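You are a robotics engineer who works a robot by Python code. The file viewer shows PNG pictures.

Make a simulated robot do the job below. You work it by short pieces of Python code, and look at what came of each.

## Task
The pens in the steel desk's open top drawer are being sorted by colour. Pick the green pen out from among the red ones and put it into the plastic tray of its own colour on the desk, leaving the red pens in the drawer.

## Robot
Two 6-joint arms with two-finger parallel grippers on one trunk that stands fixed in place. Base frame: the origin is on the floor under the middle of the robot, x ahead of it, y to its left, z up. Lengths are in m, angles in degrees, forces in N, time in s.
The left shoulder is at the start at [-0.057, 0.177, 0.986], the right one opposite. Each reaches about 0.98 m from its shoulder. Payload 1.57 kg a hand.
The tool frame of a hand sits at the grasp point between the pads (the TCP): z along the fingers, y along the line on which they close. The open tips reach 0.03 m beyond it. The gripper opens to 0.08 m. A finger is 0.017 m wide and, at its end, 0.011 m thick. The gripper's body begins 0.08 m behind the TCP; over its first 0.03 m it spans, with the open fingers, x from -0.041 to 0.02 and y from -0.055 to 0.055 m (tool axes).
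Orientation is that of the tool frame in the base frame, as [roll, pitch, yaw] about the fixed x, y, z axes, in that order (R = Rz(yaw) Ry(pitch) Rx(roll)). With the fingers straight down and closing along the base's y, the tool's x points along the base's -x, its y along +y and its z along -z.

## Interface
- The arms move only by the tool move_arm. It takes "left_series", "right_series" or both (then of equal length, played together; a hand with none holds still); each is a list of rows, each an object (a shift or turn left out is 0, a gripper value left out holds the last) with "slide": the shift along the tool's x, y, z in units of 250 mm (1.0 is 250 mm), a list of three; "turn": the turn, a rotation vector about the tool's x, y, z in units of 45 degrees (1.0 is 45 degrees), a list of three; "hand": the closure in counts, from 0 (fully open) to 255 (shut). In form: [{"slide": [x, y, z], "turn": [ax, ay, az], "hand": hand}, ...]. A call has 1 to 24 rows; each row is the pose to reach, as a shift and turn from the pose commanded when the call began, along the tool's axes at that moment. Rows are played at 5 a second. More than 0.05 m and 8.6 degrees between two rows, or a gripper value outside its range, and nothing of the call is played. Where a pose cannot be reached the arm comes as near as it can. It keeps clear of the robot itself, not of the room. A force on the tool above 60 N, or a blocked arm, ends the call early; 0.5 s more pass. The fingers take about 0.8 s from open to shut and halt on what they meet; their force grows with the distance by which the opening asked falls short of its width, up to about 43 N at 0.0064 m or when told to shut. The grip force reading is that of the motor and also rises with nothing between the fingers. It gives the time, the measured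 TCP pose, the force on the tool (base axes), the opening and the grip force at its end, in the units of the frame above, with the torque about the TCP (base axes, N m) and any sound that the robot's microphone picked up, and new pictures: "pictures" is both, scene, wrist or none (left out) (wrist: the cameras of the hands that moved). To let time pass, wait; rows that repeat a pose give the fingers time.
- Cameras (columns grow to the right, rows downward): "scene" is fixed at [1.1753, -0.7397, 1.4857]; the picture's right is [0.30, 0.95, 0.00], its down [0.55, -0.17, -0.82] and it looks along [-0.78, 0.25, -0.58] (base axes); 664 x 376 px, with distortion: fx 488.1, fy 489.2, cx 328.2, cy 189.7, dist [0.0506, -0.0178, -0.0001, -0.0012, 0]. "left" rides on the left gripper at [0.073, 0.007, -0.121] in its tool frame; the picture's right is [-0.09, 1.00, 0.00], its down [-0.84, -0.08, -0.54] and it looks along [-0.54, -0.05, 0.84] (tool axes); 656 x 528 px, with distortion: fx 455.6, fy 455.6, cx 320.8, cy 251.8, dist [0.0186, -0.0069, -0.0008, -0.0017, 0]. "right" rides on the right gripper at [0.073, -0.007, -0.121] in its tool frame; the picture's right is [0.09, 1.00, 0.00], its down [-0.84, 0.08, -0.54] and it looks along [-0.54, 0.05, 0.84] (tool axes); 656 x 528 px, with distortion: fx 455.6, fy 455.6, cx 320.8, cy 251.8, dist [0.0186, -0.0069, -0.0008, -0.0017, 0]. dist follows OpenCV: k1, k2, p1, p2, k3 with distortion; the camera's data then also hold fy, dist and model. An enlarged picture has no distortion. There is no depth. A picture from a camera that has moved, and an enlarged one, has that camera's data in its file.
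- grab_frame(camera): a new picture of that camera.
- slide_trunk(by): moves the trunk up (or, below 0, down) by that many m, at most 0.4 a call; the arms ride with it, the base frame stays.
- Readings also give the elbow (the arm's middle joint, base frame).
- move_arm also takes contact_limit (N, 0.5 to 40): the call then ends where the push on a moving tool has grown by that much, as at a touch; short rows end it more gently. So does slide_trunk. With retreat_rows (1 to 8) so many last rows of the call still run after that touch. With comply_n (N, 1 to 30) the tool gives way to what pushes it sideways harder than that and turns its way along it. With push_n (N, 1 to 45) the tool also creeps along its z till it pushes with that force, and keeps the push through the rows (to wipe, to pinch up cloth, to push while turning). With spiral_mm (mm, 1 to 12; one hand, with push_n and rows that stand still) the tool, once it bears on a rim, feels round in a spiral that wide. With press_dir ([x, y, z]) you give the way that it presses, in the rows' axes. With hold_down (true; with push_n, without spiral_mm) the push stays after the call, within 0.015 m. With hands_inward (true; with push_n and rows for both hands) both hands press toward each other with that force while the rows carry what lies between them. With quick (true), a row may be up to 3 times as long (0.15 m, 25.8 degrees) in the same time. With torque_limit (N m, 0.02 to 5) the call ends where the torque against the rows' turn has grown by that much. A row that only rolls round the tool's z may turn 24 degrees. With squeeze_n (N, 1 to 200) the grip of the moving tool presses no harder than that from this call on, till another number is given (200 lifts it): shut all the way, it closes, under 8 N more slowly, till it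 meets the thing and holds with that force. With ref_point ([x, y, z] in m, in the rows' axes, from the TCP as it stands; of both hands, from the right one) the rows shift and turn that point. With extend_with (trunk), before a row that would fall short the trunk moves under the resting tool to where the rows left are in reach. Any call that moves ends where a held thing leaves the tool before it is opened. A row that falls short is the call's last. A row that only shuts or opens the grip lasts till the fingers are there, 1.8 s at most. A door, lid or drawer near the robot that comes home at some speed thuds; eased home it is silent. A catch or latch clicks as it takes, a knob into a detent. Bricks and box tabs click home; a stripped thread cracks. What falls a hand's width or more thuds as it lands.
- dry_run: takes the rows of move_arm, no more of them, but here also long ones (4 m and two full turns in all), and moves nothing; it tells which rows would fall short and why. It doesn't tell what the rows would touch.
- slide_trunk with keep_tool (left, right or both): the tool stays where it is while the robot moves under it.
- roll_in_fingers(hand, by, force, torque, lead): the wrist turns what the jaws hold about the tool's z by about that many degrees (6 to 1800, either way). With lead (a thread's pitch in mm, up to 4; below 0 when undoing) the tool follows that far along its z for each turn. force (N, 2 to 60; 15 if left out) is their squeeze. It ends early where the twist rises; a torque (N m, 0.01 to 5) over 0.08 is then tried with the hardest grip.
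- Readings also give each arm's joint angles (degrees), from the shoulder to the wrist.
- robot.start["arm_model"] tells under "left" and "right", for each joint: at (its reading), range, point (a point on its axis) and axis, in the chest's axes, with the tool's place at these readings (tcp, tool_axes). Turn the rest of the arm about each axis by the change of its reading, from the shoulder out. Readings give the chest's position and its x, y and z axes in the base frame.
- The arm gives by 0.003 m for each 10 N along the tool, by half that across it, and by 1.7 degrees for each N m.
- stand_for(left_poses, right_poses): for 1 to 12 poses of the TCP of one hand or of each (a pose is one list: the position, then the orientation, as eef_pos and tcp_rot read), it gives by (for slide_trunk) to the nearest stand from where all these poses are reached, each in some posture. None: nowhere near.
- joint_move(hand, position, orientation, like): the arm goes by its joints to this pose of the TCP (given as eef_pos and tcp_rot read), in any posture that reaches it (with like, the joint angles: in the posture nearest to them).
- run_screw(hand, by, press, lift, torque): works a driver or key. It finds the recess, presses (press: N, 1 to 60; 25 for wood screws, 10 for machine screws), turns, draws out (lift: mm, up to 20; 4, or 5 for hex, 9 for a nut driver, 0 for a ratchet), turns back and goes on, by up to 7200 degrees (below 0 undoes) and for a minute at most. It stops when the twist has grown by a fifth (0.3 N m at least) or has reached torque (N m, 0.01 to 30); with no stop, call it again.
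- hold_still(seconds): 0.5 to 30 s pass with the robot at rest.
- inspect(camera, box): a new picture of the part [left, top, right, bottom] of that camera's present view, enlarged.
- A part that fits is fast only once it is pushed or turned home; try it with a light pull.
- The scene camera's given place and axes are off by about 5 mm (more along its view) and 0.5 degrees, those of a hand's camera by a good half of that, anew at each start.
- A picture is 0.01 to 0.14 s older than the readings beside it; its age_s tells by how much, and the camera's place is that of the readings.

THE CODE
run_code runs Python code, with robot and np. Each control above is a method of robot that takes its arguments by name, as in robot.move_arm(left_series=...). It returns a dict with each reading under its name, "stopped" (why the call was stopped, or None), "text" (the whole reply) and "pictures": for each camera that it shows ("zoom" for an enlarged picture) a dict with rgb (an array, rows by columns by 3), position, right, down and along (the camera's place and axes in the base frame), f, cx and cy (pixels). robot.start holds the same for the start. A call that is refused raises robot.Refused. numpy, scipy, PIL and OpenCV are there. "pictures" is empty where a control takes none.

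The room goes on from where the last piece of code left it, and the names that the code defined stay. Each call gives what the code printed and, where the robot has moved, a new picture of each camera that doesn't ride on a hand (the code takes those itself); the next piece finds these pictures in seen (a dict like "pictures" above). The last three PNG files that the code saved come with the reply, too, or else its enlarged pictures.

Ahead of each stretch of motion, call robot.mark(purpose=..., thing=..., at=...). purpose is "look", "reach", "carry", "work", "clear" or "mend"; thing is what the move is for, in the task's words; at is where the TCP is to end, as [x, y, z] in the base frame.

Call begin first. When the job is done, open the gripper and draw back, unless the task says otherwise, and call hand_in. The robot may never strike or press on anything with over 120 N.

Request:
begin()

```text
The code runs in /workdir/runs/start0.
clock: 0.0
left_eef_pos: [0.5702, -0.0575, 1.0444]
left_tcp_rot: [180.0, 0.1, -179.9]
left_ft_force: [-0.2, 0.2, -0.6]
left_ft_torque: [0.0, -0.01, 0.0]
left_finger_gap: 0.0799
left_grip_force: 0.0
left_joint angles: [-22.0, 41.9, 0.0, 69.2, -3.2, 82.2, 22.2]
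left_elbow: [0.1927, 0.0906, 1.2064]
right_eef_pos: [0.3482, -0.4832, 1.1436]
right_tcp_rot: [179.9, -0.1, -180.0]
right_ft_force: [0.5, 1.2, 0.2]
right_ft_torque: [0.01, 0.0, -0.02]
right_finger_gap: 0.0803
right_grip_force: 0.1
right_joint angles: [41.7, 9.8, 0.0, 72.7, 5.7, 83.7, -42.0]
right_elbow: [0.0347, -0.2154, 1.3118]
trunk travel left (down, up): [-0.269, 0.059]
chest position: [-0.086, 0.0006, 0.9901]
chest axes: [[0.9891, 0.0002, -0.1471], [-0.0002, 1.0, 0.0], [0.1471, 0.0, 0.9891]]
at 0 s; pictures: scene
```

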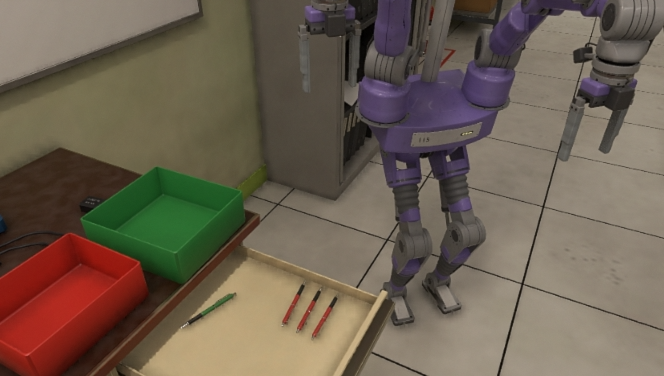

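```python
from PIL import Image
s=robot.start
print({k:v for k,v in s.items() if k not in('pictures','text')})
for c in ['scene','left','right']:
    r=robot.grab_frame(camera=c)
    p=r['pictures'][c]
    print(c,{k:v for k,v in p.items() if k!='rgb'})
    globals()['P0_'+c]=p
    Image.fromarray(np.array(p['rgb']).astype(np.uint8)).save(c+'0.png')
```

```text
{'stopped': None, 'clock': 0.0, 'left_eef_pos': [0.5702, -0.0575, 1.0444], 'left_tcp_rot': [180.0, 0.1, -179.9], 'left_ft_force': [-0.2, 0.2, -0.6], 'left_ft_torque': [0.0, -0.01, 0.0], 'left_finger_gap': 0.0799, 'left_grip_force': 0.0, 'left_joint angles': [-22.0, 41.9, 0.0, 69.2, -3.2, 82.2, 22.2], 'left_elbow': [0.1927, 0.0906, 1.2064], 'right_eef_pos': [0.3482, -0.4832, 1.1436], 'right_tcp_rot': [179.9, -0.1, -180.0], 'right_ft_force': [0.5, 1.2, 0.2], 'right_ft_torque': [0.01, 0.0, -0.02], 'right_finger_gap': 0.0803, 'right_grip_force': 0.1, 'right_joint angles': [41.7, 9.8, 0.0, 72.7, 5.7, 83.7, -42.0], 'right_elbow': [0.0347, -0.2154, 1.3118], 'trunk travel left (down, up)': [-0.269, 0.059], 'chest position': [-0.086, 0.0006, 0.9901], 'chest axes': [[0.9891, 0.0002, -0.1471], [-0.0002, 1.0, 0.0], [0.1471, 0.0, 0.9891]], 'arm_model': {'left': {'at': [-22.02, 41.86, 0.0, 69.24, -3.19, 82.16, 22.25], 'range': [[-129.0, 129.0], [-52.0, 84.0], [0.0, 0.0], [28.0, 167.0], [-164.0, 164.0], [-115.0, 115.0], [-172.0, 172.0]], 'point': [[0.03, 0.1766, -0.1619], [0.03, 0.1766, 0.0], [0.0937, 0.1508, 0.0767], [0.2423, 0.0907, 0.2556], [0.517, -0.0203, 0.3679], [0.6097, -0.0578, 0.3679], [0.6192, -0.0578, 0.3036]], 'axis': [[0.0, 0.0, 1.0], [0.0, 0.0, 0.0], [0.0, 0.0, 0.0], [0.0, 0.0, 0.0], [-0.9271, 0.3749, 0.0], [0.3743, 0.9256, 0.0557], [-0.1471, -0.0001, 0.9891]], 'slides': [False, False, False, False, False, False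, False], 'tcp': [0.642, -0.0578, 0.1503], 'tool_axes': [[-0.9891, -0.0002, -0.1471], [-0.0003, 1.0, 0.0], [0.1471, 0.0001, -0.9891]]}, 'right': {'at': [41.71, 9.84, 0.0, 72.69, 5.67, 83.67, -42.03], 'range': [[-129.0, 129.0], [-52.0, 84.0], [0.0, 0.0], [28.0, 167.0], [-164.0, 164.0], [-115.0, 115.0], [-172.0, 172.0]], 'point': [[0.03, -0.1766, -0.1619], [0.03, -0.1766, 0.0], [0.0431, -0.1883, 0.1014], [0.0738, -0.2156, 0.3382], [0.2996, -0.4168, 0.4324], [0.3742, -0.4834, 0.4324], [0.3838, -0.4834, 0.3681]], 'axis': [[0.0, 0.0, -1.0], [0.0, 0.0, 0.0], [0.0, 0.0, 0.0], [0.0, 0.0, 0.0], [0.7466, -0.6653, 0.0], [0.6621, 0.7429, 0.0988], [0.1477, 0.0, -0.989]], 'slides': [False, False, False, False, False, False, False], 'tcp': [0.4067, -0.4834, 0.2148], 'tool_axes': [[-0.989, -0.0002, -0.1477], [-0.0002, 1.0, -0.0001], [0.1477, 0.0, -0.989]]}}}
scene {'position': array([ 1.1753, -0.7397,  1.4857]), 'right': array([0.3033, 0.9529, 0.    ]), 'down': array([ 0.5499, -0.175 , -0.8167]), 'along': array([-0.7782,  0.2477, -0.5771]), 'f': 488.1, 'cx': 328.2, 'cy': 189.7, 'fy': 489.2, 'dist': array([ 0.0506, -0.0178, -0.0001, -0.0012,  0.    ]), 'model': 'radial', 'age_s': 0.036}
left {'position': array([ 0.4959, -0.0503,  1.165 ]), 'right': array([ 0.0908,  0.9959, -0.001 ]), 'down': array([ 0.8367, -0.0758,  0.5424]), 'along': array([ 0.5402, -0.0501, -0.8401]), 'f': 455.6, 'cx': 320.8, 'cy': 251.8, 'fy': 455.6, 'dist': array([ 0.0186, -0.0069, -0.0008, -0.0017,  0.    ]), 'model': 'radial', 'age_s': 0.046}
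right {'position': array([ 0.2741, -0.4904,  1.2617]), 'right': array([-9.260e-02,  9.957e-01, -4.000e-04]), 'down': array([0.8362, 0.078 , 0.5428]), 'along': array([ 0.5405,  0.05  , -0.8398]), 'f': 455.6, 'cx': 320.8, 'cy': 251.8, 'fy': 455.6, 'dist': array([ 0.0186, -0.0069, -0.0008, -0.0017,  0.    ]), 'model': 'radial', 'age_s': 0.02}
at 0 s; pictures: scene0.png, left0.png, right0.png
```

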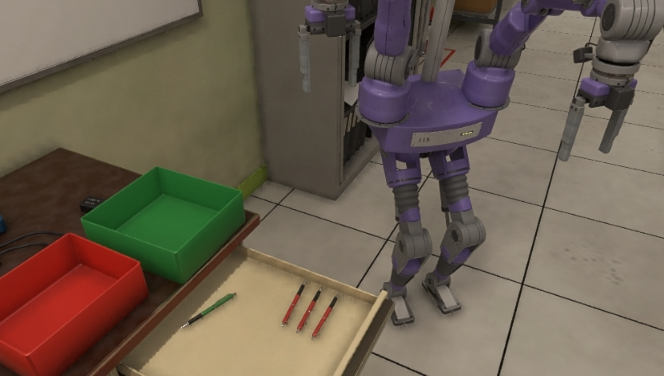

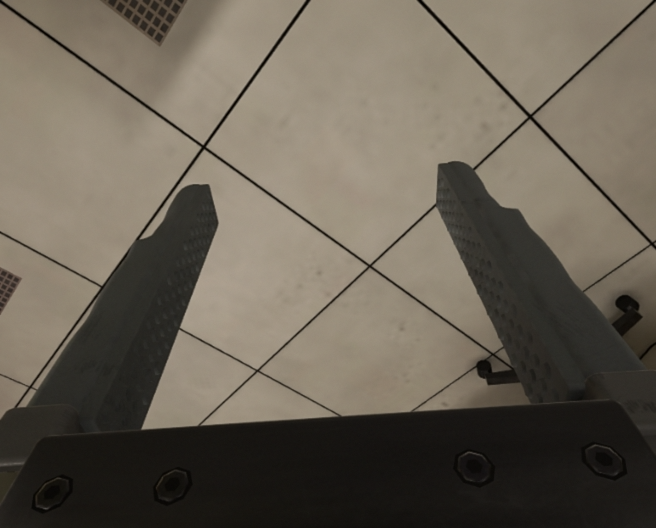

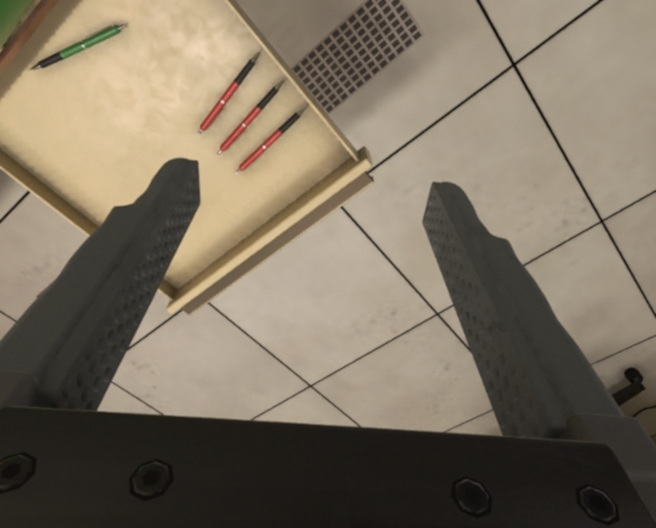

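```python
import cv2
def ray(p,u,v):
    K=np.array([[p['f'],0,p['cx']],[0,p.get('fy',p['f']),p['cy']],[0,0,1]])
    d=p.get('dist',None)
    if d is not None and len(d):
        x,y=cv2.undistortPoints(np.array([[[u,v]]],float),K,np.array(d,float))[0,0]
    else:
        x,y=(u-p['cx'])/p['f'],(v-p['cy'])/p.get('fy',p['f'])
    r=np.array(p['right'])*x+np.array(p['down'])*y+np.array(p['along'])
    return np.array(p['position']),r/np.linalg.norm(r)
def tri(*rs):
    A=np.zeros((3,3));b=np.zeros(3)
    for o,d in rs:
        M=np.eye(3)-np.outer(d,d);A+=M;b+=M@o
    x=np.linalg.solve(A,b)
    return x,[round(float(np.linalg.norm(np.cross(x-o,d))),4) for o,d in rs]
def onz(r,z):
    o,d=r;return o+d*(z-o[2])/d[2]
def save(p,n): Image.fromarray(np.array(p['rgb']).astype(np.uint8)).save(n)
Z1=robot.inspect(camera='scene',box=[160,265,270,345])['pictures']['zoom'];save(Z1,'z1.png')
Z2=robot.inspect(camera='right',box=[10,0,150,110])['pictures']['zoom'];save(Z2,'z2.png')
Z3=robot.inspect(camera='scene',box=[60,140,410,376])['pictures']['zoom'];save(Z3,'z3.png')
for Z in (Z1,Z2,Z3): print(Z['rgb'].shape,{k:v for k,v in Z.items() if k!='rgb'})
```

```text
(377, 664, 3) {'position': array([ 1.1753, -0.7397,  1.4857]), 'right': array([0.3033, 0.9529, 0.    ]), 'down': array([ 0.5499, -0.175 , -0.8167]), 'along': array([-0.7782,  0.2477, -0.5771]), 'f': 2314.2, 'cx': 864.4, 'cy': -353.6, 'age_s': 0.036}
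(527, 656, 3) {'position': array([ 0.2741, -0.4904,  1.2617]), 'right': array([-9.260e-02,  9.957e-01, -4.000e-04]), 'down': array([0.8362, 0.078 , 0.5428]), 'along': array([ 0.5405,  0.05  , -0.8398]), 'f': 2165.4, 'cx': 1459.1, 'cy': 1189.1, 'age_s': 0.02}
(377, 664, 3) {'position': array([ 1.1753, -0.7397,  1.4857]), 'right': array([0.3033, 0.9529, 0.    ]), 'down': array([ 0.5499, -0.175 , -0.8167]), 'along': array([-0.7782,  0.2477, -0.5771]), 'f': 785.9, 'cx': 478.7, 'cy': 79.5, 'age_s': 0.036}
at 0 s; pictures: z1.png, z2.png, z3.png
```

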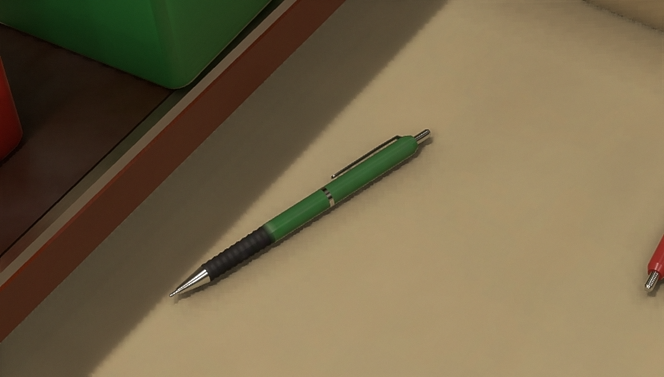

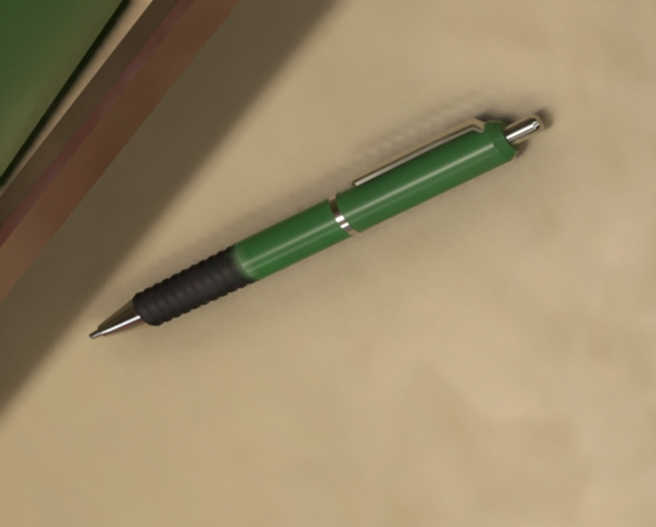

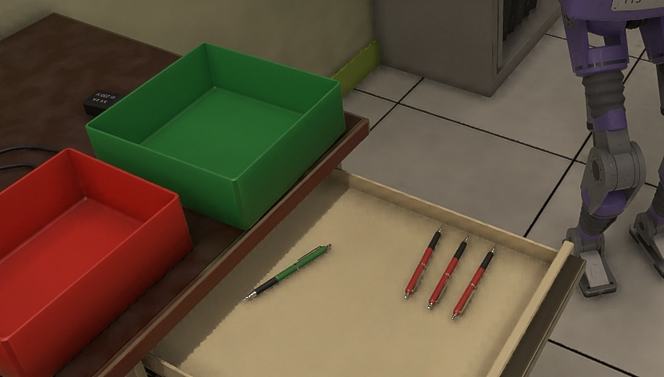

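```python
np.set_printoptions(precision=4,suppress=True)
tip=tri(ray(Z1,170,296),ray(Z2,90,336));print(tip)
ring=tri(ray(Z1,328,197),ray(Z2,342,216));print(ring)
but=tri(ray(Z1,430,131),ray(Z2,542,122));print(but)
print(np.linalg.norm(tip[0]-but[0]))
S=P0_scene;R=P0_right
for nm,a,b in [('red1 btn',(283.5,325),(199,132)),('red1 tip',(304.5,282),(260,51)),('red3 btn',(313,338),(237,172)),('red3 tip',(338,294),(305,106)),('drawer front corner', (386,291),(364,148))]:
    print(nm,tri(ray(S,*a),ray(R,*b)))
for z in [0.70,0.72,0.74,0.76]:
    print(z,'desk edge',onz(ray(Z3,369,119),z),onz(ray(Z3,98,376),z), onz(ray(Z2,185,0),z),onz(ray(Z2,0,243),z))
```

```text
(array([ 0.4317, -0.836 ,  0.6524]), [0.0068, 0.0068])
(array([ 0.3956, -0.7625,  0.6531]), [0.0078, 0.0078])
(array([ 0.3684, -0.7097,  0.6515]), [0.0067, 0.0067])
0.1412771539484981
red1 btn (array([ 0.4914, -0.6294,  0.6512]), [0.0075, 0.0075])
red1 tip (array([ 0.3819, -0.5513,  0.6465]), [0.0056, 0.0056])
red3 btn (array([ 0.5442, -0.579 ,  0.6524]), [0.007, 0.007])
red3 tip (array([ 0.4435, -0.4899,  0.6484]), [0.0063, 0.0063])
drawer front corner (array([ 0.4877, -0.3996,  0.6711]), [0.0135, 0.0135])
0.7 desk edge [ 0.1675 -0.6051  0.7   ] [ 0.5383 -0.9882  0.7   ] [ 0.3411 -0.7761  0.7   ] [ 0.398  -0.8321  0.7   ]
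0.72 desk edge [ 0.1931 -0.6085  0.72  ] [ 0.5545 -0.9818  0.72  ] [ 0.3388 -0.766   0.72  ] [ 0.3936 -0.8199  0.72  ]
0.74 desk edge [ 0.2188 -0.612   0.74  ] [ 0.5708 -0.9755  0.74  ] [ 0.3364 -0.7558  0.74  ] [ 0.3892 -0.8078  0.74  ]
0.76 desk edge [ 0.2444 -0.6154  0.76  ] [ 0.587  -0.9692  0.76  ] [ 0.334  -0.7456  0.76  ] [ 0.3848 -0.7956  0.76  ]
at 0 s; pictures: none, as the robot has not moved
```

```python
Z4=robot.inspect(camera='scene',box=[70,155,270,295])['pictures']['zoom'];save(Z4,'z4.png')
Z5=robot.inspect(camera='scene',box=[520,0,664,170])['pictures']['zoom'];save(Z5,'z5.png')
Z6=robot.inspect(camera='scene',box=[270,0,400,110])['pictures']['zoom'];save(Z6,'z6.png')
```

```text
at 0 s; pictures: z4.png, z5.png, z6.png
```

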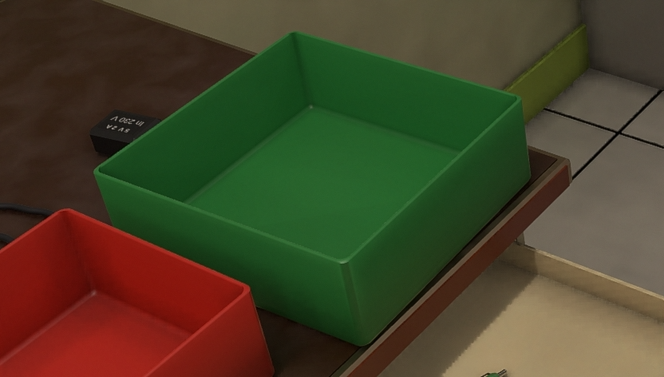

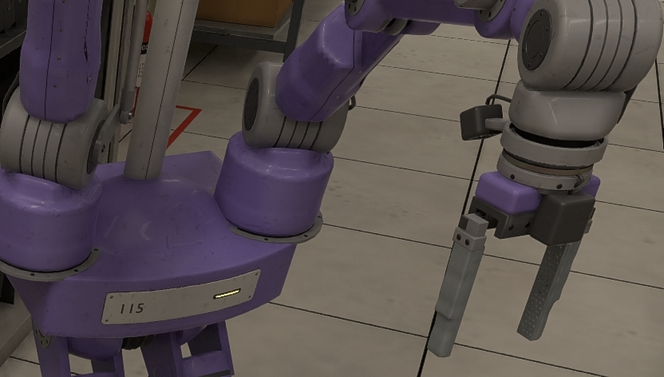

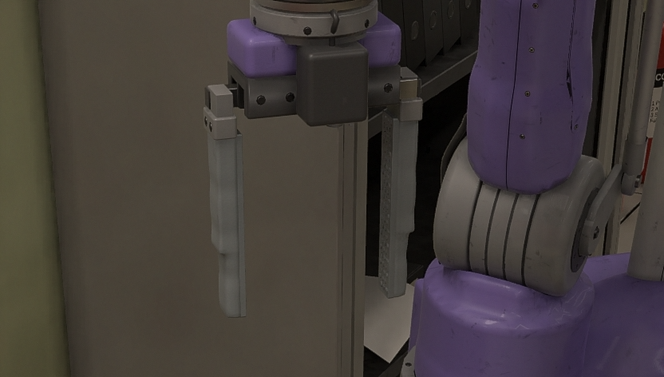

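```python
for zd in [0.70,0.715,0.73]:
    print('desk',zd,[onz(ray(Z4,*q),zd) for q in [(360,347),(530,180),(312,107),(569,159),(345,376)]])
for zt in [0.77,0.78,0.79,0.80]:
    C=[onz(ray(Z4,*q),zt) for q in [(344,263),(522,97),(294,31),(94,172)]]
    print('rim',zt,C,np.mean(C,0))
def proj(p,X):
    d=np.array(X)-p['position'];x=d@p['right'];y=d@p['down'];z=d@p['along']
    K=np.array([[p['f'],0,p['cx']],[0,p.get('fy',p['f']),p['cy']],[0,0,1]])
    return cv2.projectPoints(np.array([[x,y,z]]),np.zeros(3),np.zeros(3),K,np.array(p.get('dist',np.zeros(5)),float))[0][0,0]
print(proj(Z6,[0.3482,-0.4832-0.04,1.1136]),proj(Z6,[0.3482,-0.4832+0.04,1.1136]))
print(proj(Z5,[0.5702,-0.0575-0.04,1.0144]),proj(Z5,[0.5702,-0.0575+0.04,1.0144]))
print(proj(R,[0.3482,-0.4832-0.04,1.1136]),proj(R,[0.3482,-0.4832+0.04,1.1136]))
```

```text
desk 0.7 [array([ 0.3583, -0.8153,  0.7   ]), array([ 0.1864, -0.6472,  0.7   ]), array([ 0.0021, -0.8383,  0.7   ]), array([ 0.1659, -0.6059,  0.7   ]), array([ 0.3869, -0.8288,  0.7   ])]
desk 0.715 [array([ 0.3739, -0.8139,  0.715 ]), array([ 0.2053, -0.6489,  0.715 ]), array([ 0.0245, -0.8364,  0.715 ]), array([ 0.1852, -0.6084,  0.715 ]), array([ 0.4019, -0.8271,  0.715 ])]
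desk 0.73 [array([ 0.3895, -0.8124,  0.73  ]), array([ 0.2242, -0.6507,  0.73  ]), array([ 0.0469, -0.8345,  0.73  ]), array([ 0.2044, -0.611 ,  0.73  ]), array([ 0.417 , -0.8254,  0.73  ])]
rim 0.77 [array([ 0.3338, -0.8142,  0.77  ]), array([ 0.1497, -0.6415,  0.77  ]), array([-0.0344, -0.8412,  0.77  ]), array([ 0.149 , -1.0136,  0.77  ])] [ 0.1495 -0.8276  0.77  ]
rim 0.78 [array([ 0.3456, -0.8132,  0.78  ]), array([ 0.164 , -0.6428,  0.78  ]), array([-0.0175, -0.8398,  0.78  ]), array([ 0.1633, -1.0098,  0.78  ])] [ 0.1638 -0.8264  0.78  ]
rim 0.79 [array([ 0.3573, -0.8122,  0.79  ]), array([ 0.1783, -0.6442,  0.79  ]), array([-0.0006, -0.8384,  0.79  ]), array([ 0.1776, -1.006 ,  0.79  ])] [ 0.1782 -0.8252  0.79  ]
rim 0.8 [array([ 0.3691, -0.8111,  0.8   ]), array([ 0.1926, -0.6456,  0.8   ]), array([ 0.0163, -0.837 ,  0.8   ]), array([ 0.192 , -1.0022,  0.8   ])] [ 0.1925 -0.824   0.8   ]
[225.5079 301.0788] [365.736  283.1008]
[437.7747 346.5586] [517.297  331.4716]
[210.0337 192.9006] [430.6036 211.4778]
at 0 s; pictures: none, as the robot has not moved
```

```python
from scipy.spatial.transform import Rotation as Ro, Slerp
def pose_of(r): return np.array(r['right_eef_pos']),Ro.from_euler('xyz',r['right_tcp_rot'],degrees=True)
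def rows_for(p0,R0,poses):
    rows=[]
    for p,Rr,h in poses:
        row={'slide':(R0.inv().apply(np.array(p)-p0)/0.25).tolist(),'turn':((R0.inv()*Rr).as_rotvec(degrees=True)/45).tolist()}
        if h is not None: row['hand']=int(round(h))
        rows.append(row)
    return rows
def ease(n): 
    t=np.arange(1,n+1)/n; return 0.5-0.5*np.cos(np.pi*t)
def grasp_R(ax,tilt):
    x=np.array([ax[0],ax[1],0]);x/=np.linalg.norm(x);z=np.array([0,0,-1.]);y=np.cross(z,x)
    Rg=Ro.from_matrix(np.c_[x,y,z])
    return Rg*Ro.from_euler('x',tilt,degrees=True)
ax=but[0]-tip[0];ax/=np.linalg.norm(ax)
Rg=grasp_R(ax,5);print(Rg.as_matrix())
G=ring[0]-0.003*ax
zt=Rg.as_matrix()[:,2]
Pg=G-0.025*zt; Ph=G-0.19*zt
print(Pg,Ph)
e=Rg.as_euler('xyz',degrees=True).tolist()
Rt=grasp_R([-0.707,0.707],0);et=Rt.as_euler('xyz',degrees=True).tolist()
print(robot.stand_for(right_poses=[Ph.tolist()+e,Pg.tolist()+e,[0.2,-0.82,0.88]+et,[0.2,-0.82,0.75]+et])['text'])
p0,R0=pose_of(robot.start)
print(robot.dry_run(right_series=rows_for(p0,R0,[(Ph,Rg,150),(Pg,Rg,None),(Ph+[0,0,0.04],Rg,None),([0.2,-0.82,0.88],Rt,None),([0.2,-0.82,0.75],Rt,None)]))['text'])
```

```text
[[-0.448   0.8906 -0.0779]
 [ 0.894   0.4463 -0.039 ]
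 [ 0.     -0.0872 -0.9962]]
[ 0.3989 -0.7642  0.678 ] [ 0.4118 -0.7578  0.8424]
by: None
right hand would fall short: row 3 (row 3: the arm is stretched; short by 0.021 m and 0.0 degrees; another posture of the arm reaches the last pose; with extend_with the robot looks for a place from which the rows are in reach)
at 0 s; pictures: scene
```

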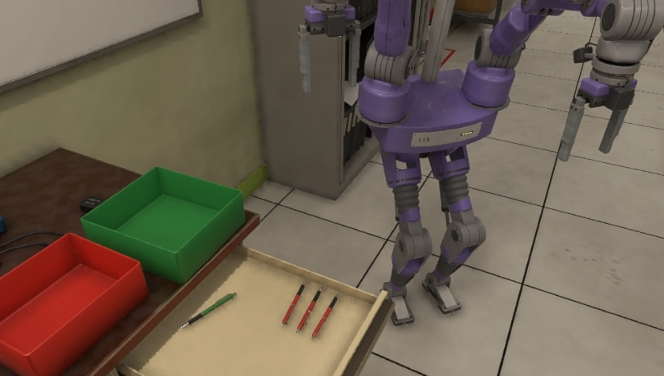

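```python
for lean in [0,8,12,16]:
    Rg=grasp_R(ax,3)*Ro.from_euler('y',-lean,degrees=True)
    zt=Rg.as_matrix()[:,2]
    Pg=G-0.025*zt; Ph=G-0.19*zt
    e=Rg.as_euler('xyz',degrees=True).tolist()
    print(lean,zt,Pg,Ph)
    L=[Ph,Pg,Pg+[0,0,0.2],np.array([0.2,-0.82,0.88]),np.array([0.2,-0.82,0.75])]
    print([robot.stand_for(right_poses=[q.tolist()+e])['text'] for q in L], robot.stand_for(right_poses=[q.tolist()+e for q in L])['text'])
    print(robot.dry_run(right_series=rows_for(p0,R0,[(q,Rg,None) for q in L]))['text'])
```

```text
0 [-0.0468 -0.0234 -0.9986] [ 0.3981 -0.7646  0.6781] [ 0.4058 -0.7608  0.8428]
['by: None', 'by: None', 'by: None', 'by: 0.0', 'by: 0.0'] by: None
every row is in reach
8 [ 0.016  -0.1476 -0.9889] [ 0.3966 -0.7615  0.6778] [ 0.3939 -0.7372  0.841 ]
['by: 0.0', 'by: 0.0', 'by: 0.0', 'by: 0.0', 'by: 0.0'] by: 0.0
every row is in reach
12 [ 0.0474 -0.2088 -0.9768] [ 0.3958 -0.76    0.6775] [ 0.388  -0.7255  0.8387]
['by: 0.0', 'by: 0.0', 'by: 0.0', 'by: 0.0', 'by: 0.0'] by: 0.0
every row is in reach
16 [ 0.0785 -0.269  -0.9599] [ 0.395  -0.7585  0.6771] [ 0.382  -0.7141  0.8355]
['by: 0.0', 'by: 0.0', 'by: 0.0', 'by: 0.0', 'by: 0.0'] by: 0.0
every row is in reach
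at 0 s; pictures: scene
```

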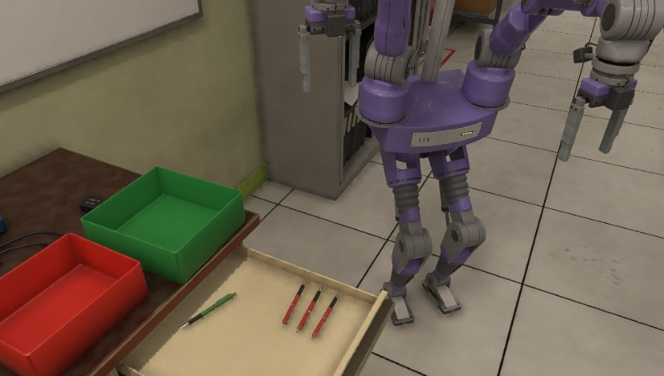

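```python
Rg=grasp_R(ax,3)*Ro.from_euler('y',-10,degrees=True)
zt=Rg.as_matrix()[:,2]
Ph=G-0.15*zt
n=16
sl=Slerp([0,1],Ro.concatenate([R0,Rg]))
ctrl=Ph-0.17*zt
poses=[((1-t)**2*p0+2*t*(1-t)*ctrl+t*t*Ph,sl(t),143*t) for t in ease(18)]
print(max(np.linalg.norm(a[0]-b[0]) for a,b in zip(poses,poses[1:])))
robot.mark(purpose='reach',thing='green pen',at=Ph.tolist())
r=robot.move_arm(right_series=rows_for(p0,R0,poses),pictures='both')
print(r['text'])
pc,Rc=Ph,Rg
P1=r['pictures']['right'];save(P1,'r1.png')
print(proj(P1,tip[0]),proj(P1,ring[0]),proj(P1,but[0]))
```

```text
0.03905483950952536
clock: 4.1
left_eef_pos: [0.5702, -0.0575, 1.0444]
left_tcp_rot: [180.0, 0.1, -179.9]
left_ft_force: [0.0, 0.3, -0.3]
left_ft_torque: [0.05, 0.0, 0.01]
left_finger_gap: 0.0799
left_grip_force: 0.0
left_joint angles: [-22.0, 41.8, 0.0, 69.2, -3.2, 82.2, 22.3]
left_elbow: [0.1927, 0.0906, 1.2064]
right_eef_pos: [0.393, -0.7403, 0.7991]
right_tcp_rot: [-176.9, 10.2, 117.1]
right_ft_force: [-0.4, 0.1, 0.7]
right_ft_torque: [-0.02, 0.0, 0.0]
right_finger_gap: 0.0363
right_grip_force: 0.0
right_joint angles: [50.3, 54.6, 0.0, 109.1, 1.2, 75.4, 13.5]
right_elbow: [0.1486, -0.3923, 1.1567]
right joints allow a turn about the tool's z of: [160.0, -180.0]
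trunk travel left (down, up): [-0.269, 0.059]
chest position: [-0.086, 0.0006, 0.9901]
chest axes: [[0.9891, 0.0, -0.1471], [0.0, 1.0, 0.0], [0.1471, 0.0, 0.9891]]
[310.3748 211.442 ] [321.5677  99.5675] [331.1662 -19.3848]
at 4 s; pictures: scene, r1.png
```

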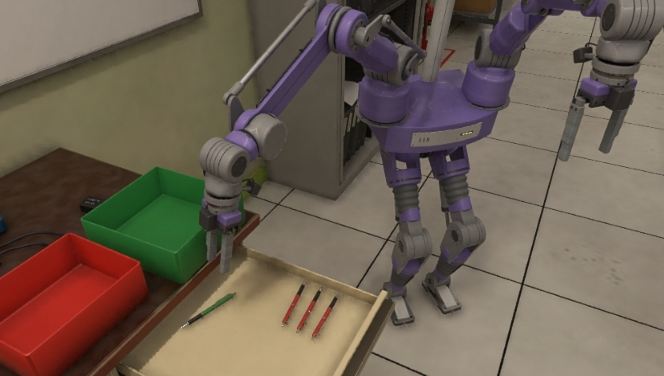

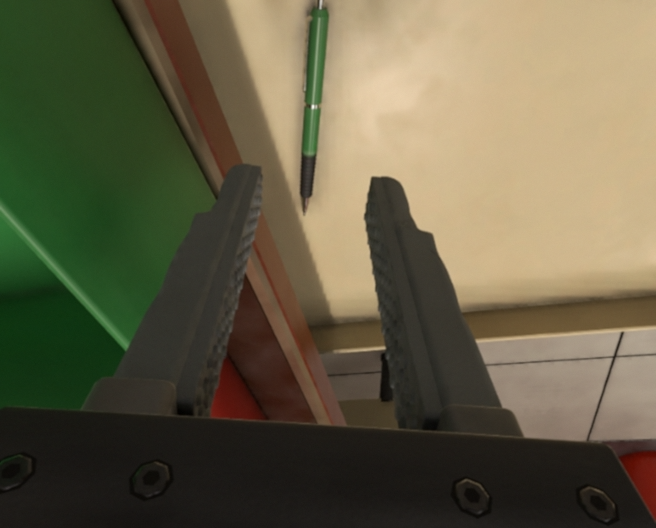

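```python
r_h=r
Z7=robot.inspect(camera='right',box=[180,0,460,230])['pictures']['zoom'];save(Z7,'z7.png')
Z8=robot.inspect(camera='scene',box=[150,195,290,335])['pictures']['zoom'];save(Z8,'z8.png')
Z9=robot.inspect(camera='scene',box=[180,225,270,285])['pictures']['zoom'];save(Z9,'z9.png')
p1,R1=pose_of(r)
for sy in (-1,1):
    for sx in (1,-1):
        X=p1+R1.apply([sx*0.0085,sy*0.0182,0.03]);print(sy,sx,proj(Z7,X),proj(Z9,X))
```

```text
-1 1 [213.4444 394.8917] [237.8168 212.141 ]
-1 -1 [210.1699 493.0401] [193.9261 229.9699]
1 1 [449.7623 414.9583] [299.8633 271.0681]
1 -1 [433.8803 511.0353] [255.7932 289.9216]
at 4 s; pictures: z7.png, z8.png, z9.png
```

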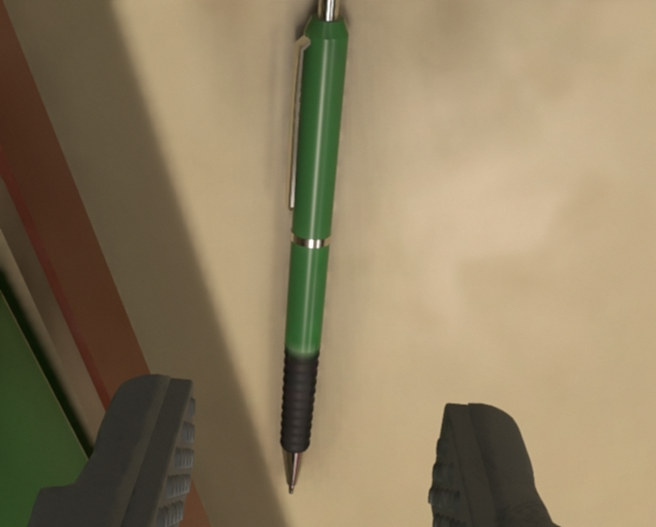

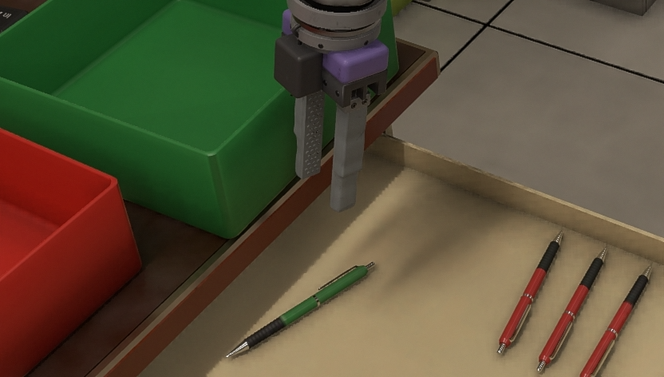

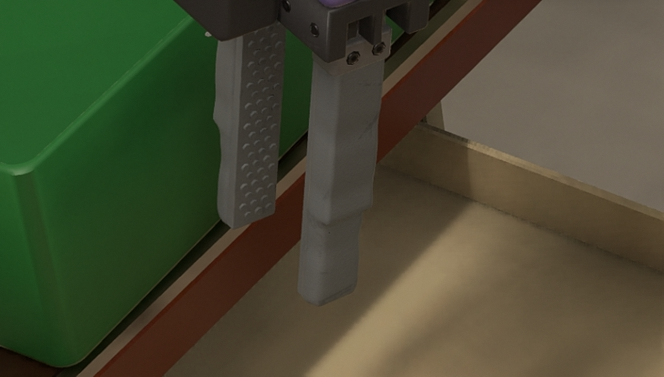

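```python
from scipy.optimize import least_squares
def adj(p,c):
    M=np.c_[p['right'],p['down'],p['along']]
    q=dict(p);q['position']=np.array(p['position'])+M@c[:3]
    M2=M@Ro.from_rotvec(c[3:]).as_matrix()
    q['right'],q['down'],q['along']=M2.T
    return q
pl=np.array(robot.start['left_eef_pos']);Rl=Ro.from_euler('xyz',robot.start['left_tcp_rot'],degrees=True)
pts={'tip':[(Z1,'s',170,296,1.5),(Z2,'r',90,336,1.5),(Z7,'r',291,493,1.5)],
'ring':[(Z1,'s',328,197,1.5),(Z2,'r',343,216,1.5),(Z7,'r',310.5,239,1.5)],
'grip':[(Z1,'s',268,234,2),(Z2,'r',241,263,2),(Z7,'r',302,352,2)],
'but':[(Z1,'s',430,131,1.5),(Z2,'r',542,122,1.5)],
'r1':[(S,'s',283.5,325,1),(R,'r',199,132,1)],'r2':[(S,'s',304.5,282,1.5),(R,'r',260,51,1.5)],'r3':[(S,'s',313,338,1),(R,'r',237,172,1)],'r4':[(S,'s',338,294,1.5),(R,'r',305,106,1.5)]}
fing=[(Z7,'r',p1,R1,1,-1,0.0182,192,380),(Z7,'r',p1,R1,1,1,0.0182,445,404),(Z9,'s',p1,R1,1,-1,0.0182,275,213),(Z9,'s',p1,R1,-1,-1,0.0182,233,229),
(Z6,'s',p0,R0,-1,-1,0.04,245,317),(Z6,'s',p0,R0,-1,1,0.04,388,297),(Z5,'s',pl,Rl,-1,-1,0.04,447,358),(Z5,'s',pl,Rl,-1,1,0.04,527,340),(R,'r',p0,R0,1,-1,0.04,198,161),(R,'r',p0,R0,1,1,0.04,432,182)]
names=list(pts)
def res(v):
    c={'s':v[:6],'r':v[6:12]};o=[]
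    o+=list(v[:6]/[.005,.005,.008,.009,.009,.009])+list(v[6:12]/[.003,.003,.004,.005,.005,.005])+[v[12]/0.002]
    for i,n in enumerate(names):
        X=v[13+3*i:16+3*i]
        for p,k,u,w,sg in pts[n]: o+=list((proj(adj(p,c[k]),X)-[u,w])/sg)
    for p,k,pp,RR,sx,sy,g,u,w in fing:
        o+=list((proj(adj(p,c[k]),pp+RR.apply([sx*0.0085,sy*(g+v[12]),0.03]))-[u,w])/3)
    return np.array(o)
v0=np.r_[np.zeros(13),np.concatenate([tri(*[ray(p,u,w) for p,k,u,w,sg in pts[n]])[0] for n in names])]
sol=least_squares(res,v0,x_scale=0.005);v=sol.x
print(v[:13],sol.cost);print(np.round(sol.fun,1))
X={n:v[13+3*i:16+3*i] for i,n in enumerate(names)};print(X)
cs,cr=v[:6],v[6:12]
print('wrist only',tri(ray(Z2,343,216),ray(Z7,310.5,239)),tri(ray(Z2,90,336),ray(Z7,291,493)))
q=adj(Z7,cr);print('diam',39/q['f']*((X['ring']-q['position'])@q['along']))
print('in tool',R1.inv().apply(X['ring']-p1),R1.inv().apply(X['tip']-p1),R1.inv().apply(X['but']-p1))
for z in [0.78,0.79,0.80,0.81]:
    a=[onz(ray(adj(Z4,cs),*q),z) for q in [(344,263),(522,97)]];b=[onz(ray(adj(P1,cr),*q),z) for q in [(0,207),(127,346)]]
    print('rim',z,[round(x[0]+x[1],4) for x in a+b],a,b)
for z in [0.71,0.72,0.73,0.74]:
    a=[onz(ray(adj(Z4,cs),*q),z) for q in [(569,159),(345,376)]];b=[onz(ray(adj(P1,cr),*q),z) for q in [(143,0),(331,424)]]
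    print('edge',z,[round(x[0]+x[1],4) for x in a+b],a,b)
```

```text
[-0.0037 -0.0007 -0.0138  0.0019 -0.0057  0.0005  0.0022  0.0021  0.0002
  0.0002 -0.     -0.0026  0.0012] 8.114499354418658
[-0.7 -0.1 -1.7  0.2 -0.6  0.1  0.7  0.7  0.   0.  -0.  -0.5  0.6  0.8
  0.3 -0.5  0.1 -0.2 -0.2 -1.1 -0.4  0.6 -0.3  0.3  0.3 -0.5 -0.2  0.1
  0.3 -0.2 -0.3  0.9  0.3 -0.4 -0.1 -0.7 -0.1  0.4  0.1  0.4  0.  -0.2
 -0.1 -0.5 -0.   0.3  0.1 -0.1  0.   0.1  0.  -0.1 -0.  -0.3 -0.6 -0.1
 -0.3 -0.4  0.2  0.   0.2  0.   0.5  0.2 -0.8  0.7 -0.1  0.5  0.9  0.6
  1. ]
{'tip': array([ 0.4333, -0.8434,  0.6511]), 'ring': array([ 0.396 , -0.7693,  0.6522]), 'grip': array([ 0.4105, -0.7983,  0.6523]), 'but': array([ 0.3689, -0.7156,  0.6512]), 'r1': array([ 0.4918, -0.6346,  0.6513]), 'r2': array([ 0.382 , -0.5554,  0.648 ]), 'r3': array([ 0.5447, -0.5834,  0.6526]), 'r4': array([ 0.4432, -0.494 ,  0.6502])}
wrist only (array([ 0.3854, -0.7499,  0.6958]), [0.0007, 0.0007]) (array([ 0.4333, -0.85  ,  0.6408]), [0.0003, 0.0003])
diam 0.009893397171112886
in tool [-0.0008 -0.0025  0.1497] [-0.0822 -0.0022  0.1655] [ 0.0587 -0.0026  0.14  ]
rim 0.78 [np.float64(-0.4871), np.float64(-0.5001), np.float64(-0.51), np.float64(-0.5057)] [array([ 0.3399, -0.827 ,  0.78  ]), array([ 0.1546, -0.6547,  0.78  ])] [array([ 0.2999, -0.8099,  0.78  ]), array([ 0.3628, -0.8684,  0.78  ])]
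rim 0.79 [np.float64(-0.4741), np.float64(-0.4869), np.float64(-0.4936), np.float64(-0.4896)] [array([ 0.3517, -0.8258,  0.79  ]), array([ 0.1691, -0.656 ,  0.79  ])] [array([ 0.3042, -0.7978,  0.79  ]), array([ 0.362 , -0.8516,  0.79  ])]
rim 0.8 [np.float64(-0.4612), np.float64(-0.4738), np.float64(-0.4771), np.float64(-0.4735)] [array([ 0.3635, -0.8247,  0.8   ]), array([ 0.1835, -0.6573,  0.8   ])] [array([ 0.3085, -0.7856,  0.8   ]), array([ 0.3613, -0.8348,  0.8   ])]
rim 0.81 [np.float64(-0.4482), np.float64(-0.4607), np.float64(-0.4607), np.float64(-0.4574)] [array([ 0.3754, -0.8236,  0.81  ]), array([ 0.1979, -0.6586,  0.81  ])] [array([ 0.3128, -0.7734,  0.81  ]), array([ 0.3606, -0.818 ,  0.81  ])]
edge 0.71 [np.float64(-0.4483), np.float64(-0.4484), np.float64(-0.4361), np.float64(-0.4363)] [array([ 0.1709, -0.6192,  0.71  ]), array([ 0.3931, -0.8415,  0.71  ])] [array([ 0.3081, -0.7442,  0.71  ]), array([ 0.5539, -0.9902,  0.71  ])]
edge 0.72 [np.float64(-0.437), np.float64(-0.4371), np.float64(-0.4293), np.float64(-0.4295)] [array([ 0.1838, -0.6208,  0.72  ]), array([ 0.4032, -0.8403,  0.72  ])] [array([ 0.3104, -0.7398,  0.72  ]), array([ 0.5437, -0.9732,  0.72  ])]
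edge 0.73 [np.float64(-0.4257), np.float64(-0.4258), np.float64(-0.4226), np.float64(-0.4227)] [array([ 0.1968, -0.6224,  0.73  ]), array([ 0.4133, -0.8391,  0.73  ])] [array([ 0.3128, -0.7353,  0.73  ]), array([ 0.5334, -0.9562,  0.73  ])]
edge 0.74 [np.float64(-0.4144), np.float64(-0.4145), np.float64(-0.4158), np.float64(-0.416)] [array([ 0.2097, -0.6241,  0.74  ]), array([ 0.4234, -0.8379,  0.74  ])] [array([ 0.3151, -0.7309,  0.74  ]), array([ 0.5232, -0.9391,  0.74  ])]
at 4 s; pictures: none, as the robot has not moved
```

```python
ax=X['but']-X['tip'];ax/=np.linalg.norm(ax)
G=X['ring']-0.004*ax
Rg=grasp_R(ax,2.5)*Ro.from_euler('y',-8,degrees=True)
zt=Rg.as_matrix()[:,2]
Pa=G-0.042*zt
sl=Slerp([0,1],Ro.concatenate([Rc,Rg]))
poses=[(pc+(Pa-pc)*t,sl(t),174) for t in ease(8)]
rows=rows_for(pc,Rc,poses)
d=robot.dry_run(right_series=rows+rows_for(pc,Rc,[(G-0.02*zt,Rg,None)]))['text'];print(d)
if 'every row' in d:
    robot.mark(purpose='reach',thing='green pen',at=(G-0.027*zt).tolist())
    r=robot.move_arm(right_series=rows,pictures='both')
    print(r['text']);pc,Rc=Pa,Rg
    P2=r['pictures']['right'];save(P2,'r2.png')
    Z10=robot.inspect(camera='right',box=[200,60,440,300])['pictures']['zoom'];save(Z10,'z10.png')
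    Z11=robot.inspect(camera='scene',box=[150,240,270,340])['pictures']['zoom'];save(Z11,'z11.png')
    print([proj(adj(Z10,cr),X[k]) for k in ('ring','grip','tip')])
```

```text
every row is in reach
clock: 6.0
left_eef_pos: [0.5702, -0.0576, 1.0444]
left_tcp_rot: [180.0, 0.1, -179.9]
left_ft_force: [0.6, 0.4, 0.0]
left_ft_torque: [0.0, -0.03, 0.03]
left_finger_gap: 0.0799
left_grip_force: 0.0
left_joint angles: [-22.0, 41.8, 0.0, 69.3, -3.2, 82.2, 22.3]
left_elbow: [0.1927, 0.0906, 1.2064]
right_eef_pos: [0.3974, -0.7694, 0.6942]
right_tcp_rot: [-177.5, 7.9, 116.9]
right_ft_force: [-0.2, -0.4, 0.3]
right_ft_torque: [0.01, -0.04, -0.01]
right_finger_gap: 0.0256
right_grip_force: 0.1
right_joint angles: [50.9, 72.1, 0.0, 110.9, 2.4, 77.5, 12.7]
right_elbow: [0.164, -0.4301, 1.0591]
right joints allow a turn about the tool's z of: [160.0, -180.0]
trunk travel left (down, up): [-0.269, 0.059]
chest position: [-0.086, 0.0005, 0.9901]
chest axes: [[0.9891, 0.0, -0.1471], [0.0, 1.0, 0.0001], [0.1471, -0.0001, 0.9891]]
[array([323.4499, 228.1213]), array([308.4968, 377.0427]), array([292.2863, 548.982 ])]
at 6 s; pictures: scene, r2.png, z10.png, z11.png
```

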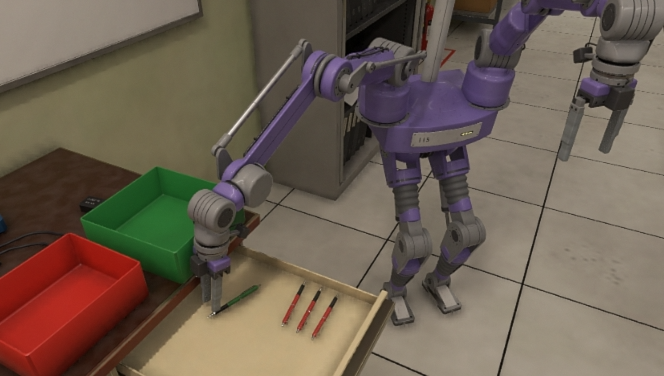

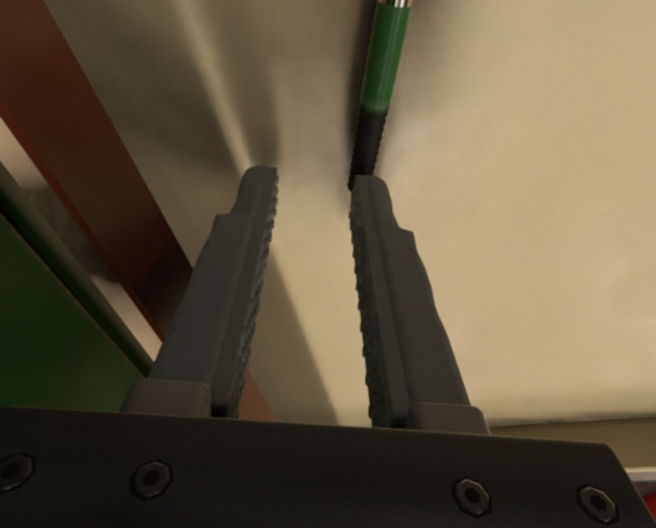

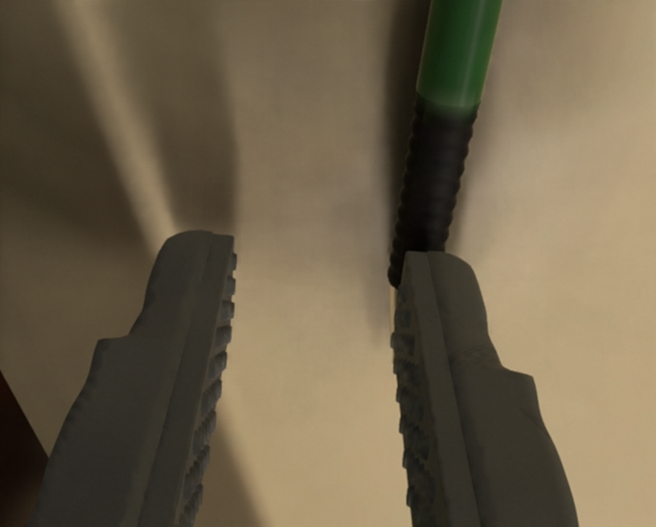

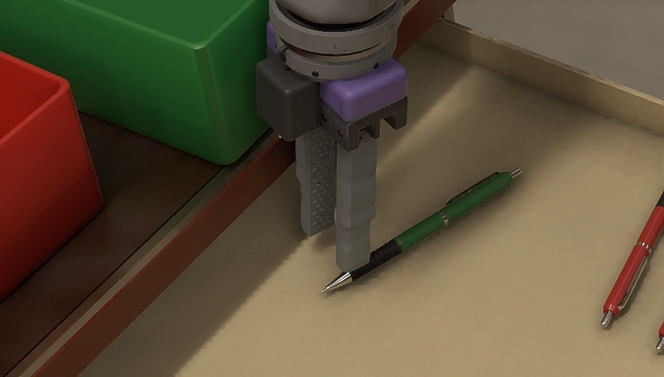

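```python
Z12=robot.inspect(camera='scene',box=[185,265,285,335])['pictures']['zoom'];save(Z12,'z12.png')
rr=robot.grab_frame(camera='right');P3=rr['pictures']['right'];save(P3,'r3.png')
for nm,q in [('tip',(323,292)),('grip',(399,243)),('ring',(444,218)),('but',(521,171))]:
    print(nm,onz(ray(adj(Z11,cs),*q),0.652))
print(tri(ray(adj(Z11,cs),399,243),ray(adj(Z10,cr),447,100)),tri(ray(adj(Z11,cs),444,218),ray(adj(P2,cr),394,0)))
```

```text
tip [ 0.423  -0.7858  0.652 ]
grip [ 0.3992 -0.7387  0.652 ]
ring [ 0.3876 -0.71    0.652 ]
but [ 0.3635 -0.6584  0.652 ]
(array([ 0.4   , -0.739 ,  0.6531]), [0.0003, 0.0003]) (array([ 0.3864, -0.7103,  0.6509]), [0.0003, 0.0003])
at 6 s; pictures: z12.png, r3.png
```

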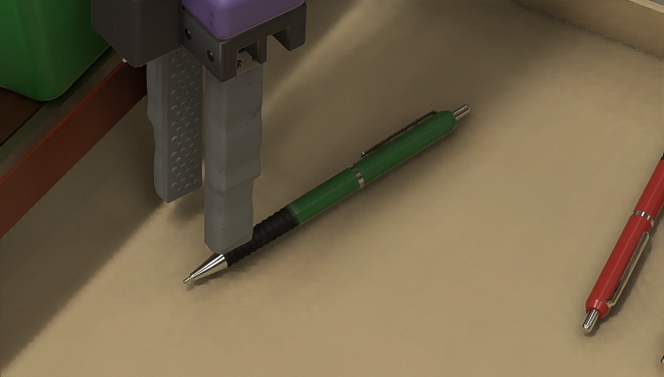

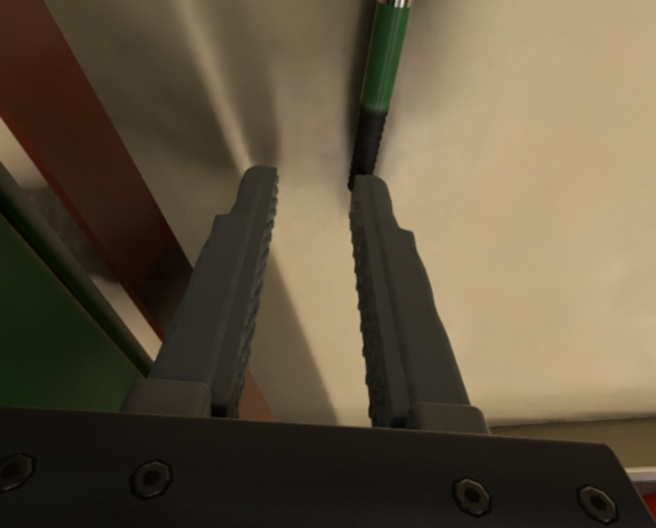

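```python
t2=onz(ray(adj(Z12,cs),184,282),0.652);b2=onz(ray(adj(Z12,cs),469,108),0.652);r2=onz(ray(adj(Z12,cs),357,178),0.652)
print(t2,r2,b2)
ax=b2-t2;ax/=np.linalg.norm(ax)
ring2=np.array([0.3867,-0.7105,0.652])
G=ring2-0.004*ax
Rg=grasp_R(ax,0)*Ro.from_euler('y',-2,degrees=True)
zt=Rg.as_matrix()[:,2]
Pa=G-0.042*zt
sl=Slerp([0,1],Ro.concatenate([Rc,Rg]))
poses=[(pc+(Pa-pc)*t+np.array([0,0,0.012*np.sin(np.pi*t)]),sl(t),None) for t in ease(7)]
rows=rows_for(pc,Rc,poses)
d=robot.dry_run(right_series=rows+rows_for(pc,Rc,[(G-0.02*zt,Rg,None),(G+[0,0,0.24],Rg,None)]))['text'];print(d)
if 'every row' in d:
    robot.mark(purpose='reach',thing='green pen',at=(G-0.026*zt).tolist())
    r=robot.move_arm(right_series=rows,pictures='both')
    print(r['text']);pc,Rc=Pa,Rg
    P2=r['pictures']['right'];save(P2,'r2.png')
    Z10=robot.inspect(camera='right',box=[200,60,440,300])['pictures']['zoom'];save(Z10,'z10.png')
    Z11=robot.inspect(camera='scene',box=[185,265,285,335])['pictures']['zoom'];save(Z11,'z11.png')
    print(proj(adj(Z10,cr),ring2))
```

```text
[ 0.4226 -0.7864  0.652 ] [ 0.3882 -0.7107  0.652 ] [ 0.3627 -0.6579  0.652 ]
every row is in reach
clock: 7.7
left_eef_pos: [0.5702, -0.0576, 1.0444]
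left_tcp_rot: [180.0, 0.1, -179.9]
left_ft_force: [-0.6, 0.3, 0.7]
left_ft_torque: [0.0, 0.02, 0.02]
left_finger_gap: 0.0799
left_grip_force: 0.0
left_joint angles: [-22.0, 41.9, 0.0, 69.2, -3.2, 82.2, 22.3]
left_elbow: [0.1927, 0.0906, 1.2064]
right_eef_pos: [0.3882, -0.7146, 0.6921]
right_tcp_rot: [179.8, 2.2, 114.8]
right_ft_force: [-0.3, 0.7, 0.5]
right_ft_torque: [0.02, 0.01, 0.02]
right_finger_gap: 0.0256
right_grip_force: 0.1
right_joint angles: [49.9, 65.8, 0.0, 117.8, 6.1, 82.3, 15.0]
right_elbow: [0.1631, -0.4138, 1.0938]
right joints allow a turn about the tool's z of: [150.0, -180.0]
trunk travel left (down, up): [-0.269, 0.059]
chest position: [-0.086, 0.0006, 0.9901]
chest axes: [[0.9891, 0.0, -0.1471], [0.0, 1.0, 0.0], [0.1471, 0.0, 0.9891]]
[315.108  232.3776]
at 8 s; pictures: scene, r2.png, z10.png, z11.png
```

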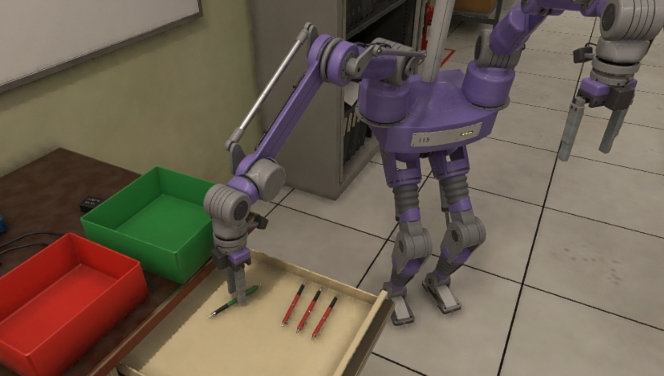

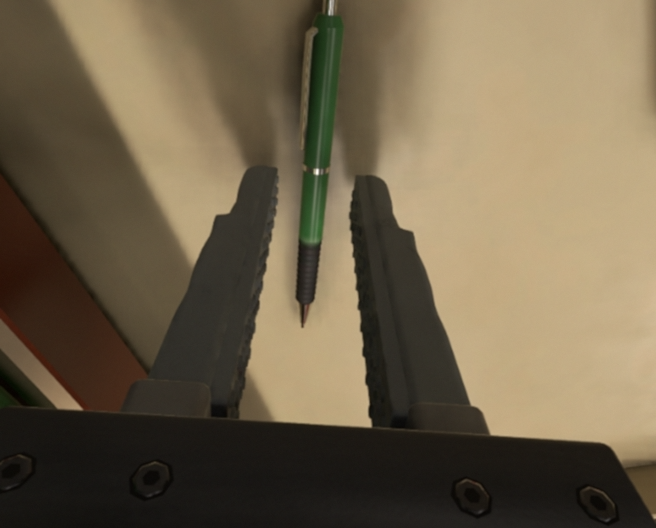

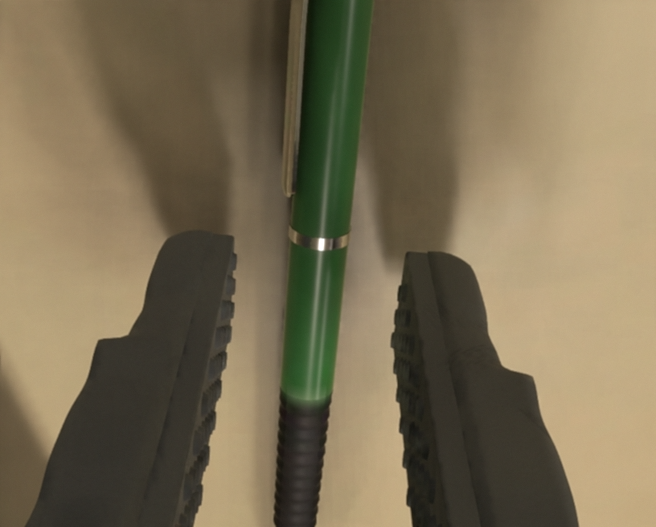

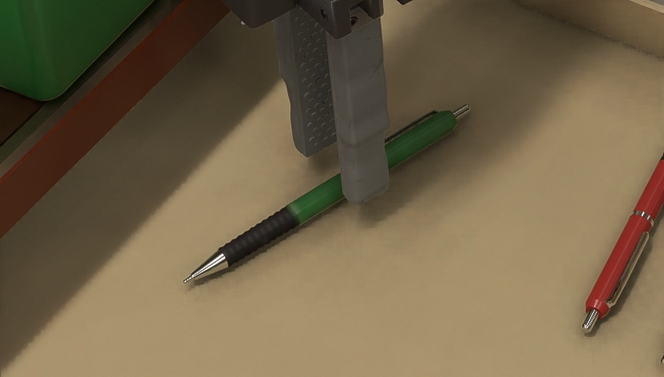

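```python
pc,Rc=pose_of(r)
rows=[{'slide':[0,0,dz/0.25]} for dz in (0.004,0.008,0.011,0.013,0.0142)]
r=robot.move_arm(right_series=rows,contact_limit=3,pictures='wrist')
print(r['stopped'],r['right_eef_pos'],r['right_ft_force'])
Z10=robot.inspect(camera='right',box=[200,60,440,300])['pictures']['zoom'];save(Z10,'z10.png')
Z11=robot.inspect(camera='scene',box=[185,265,285,335])['pictures']['zoom'];save(Z11,'z11.png')
```

```text
None [0.3887, -0.7158, 0.6791] [0.2, -1.1, 0.2]
at 9 s; pictures: scene, z10.png, z11.png
```

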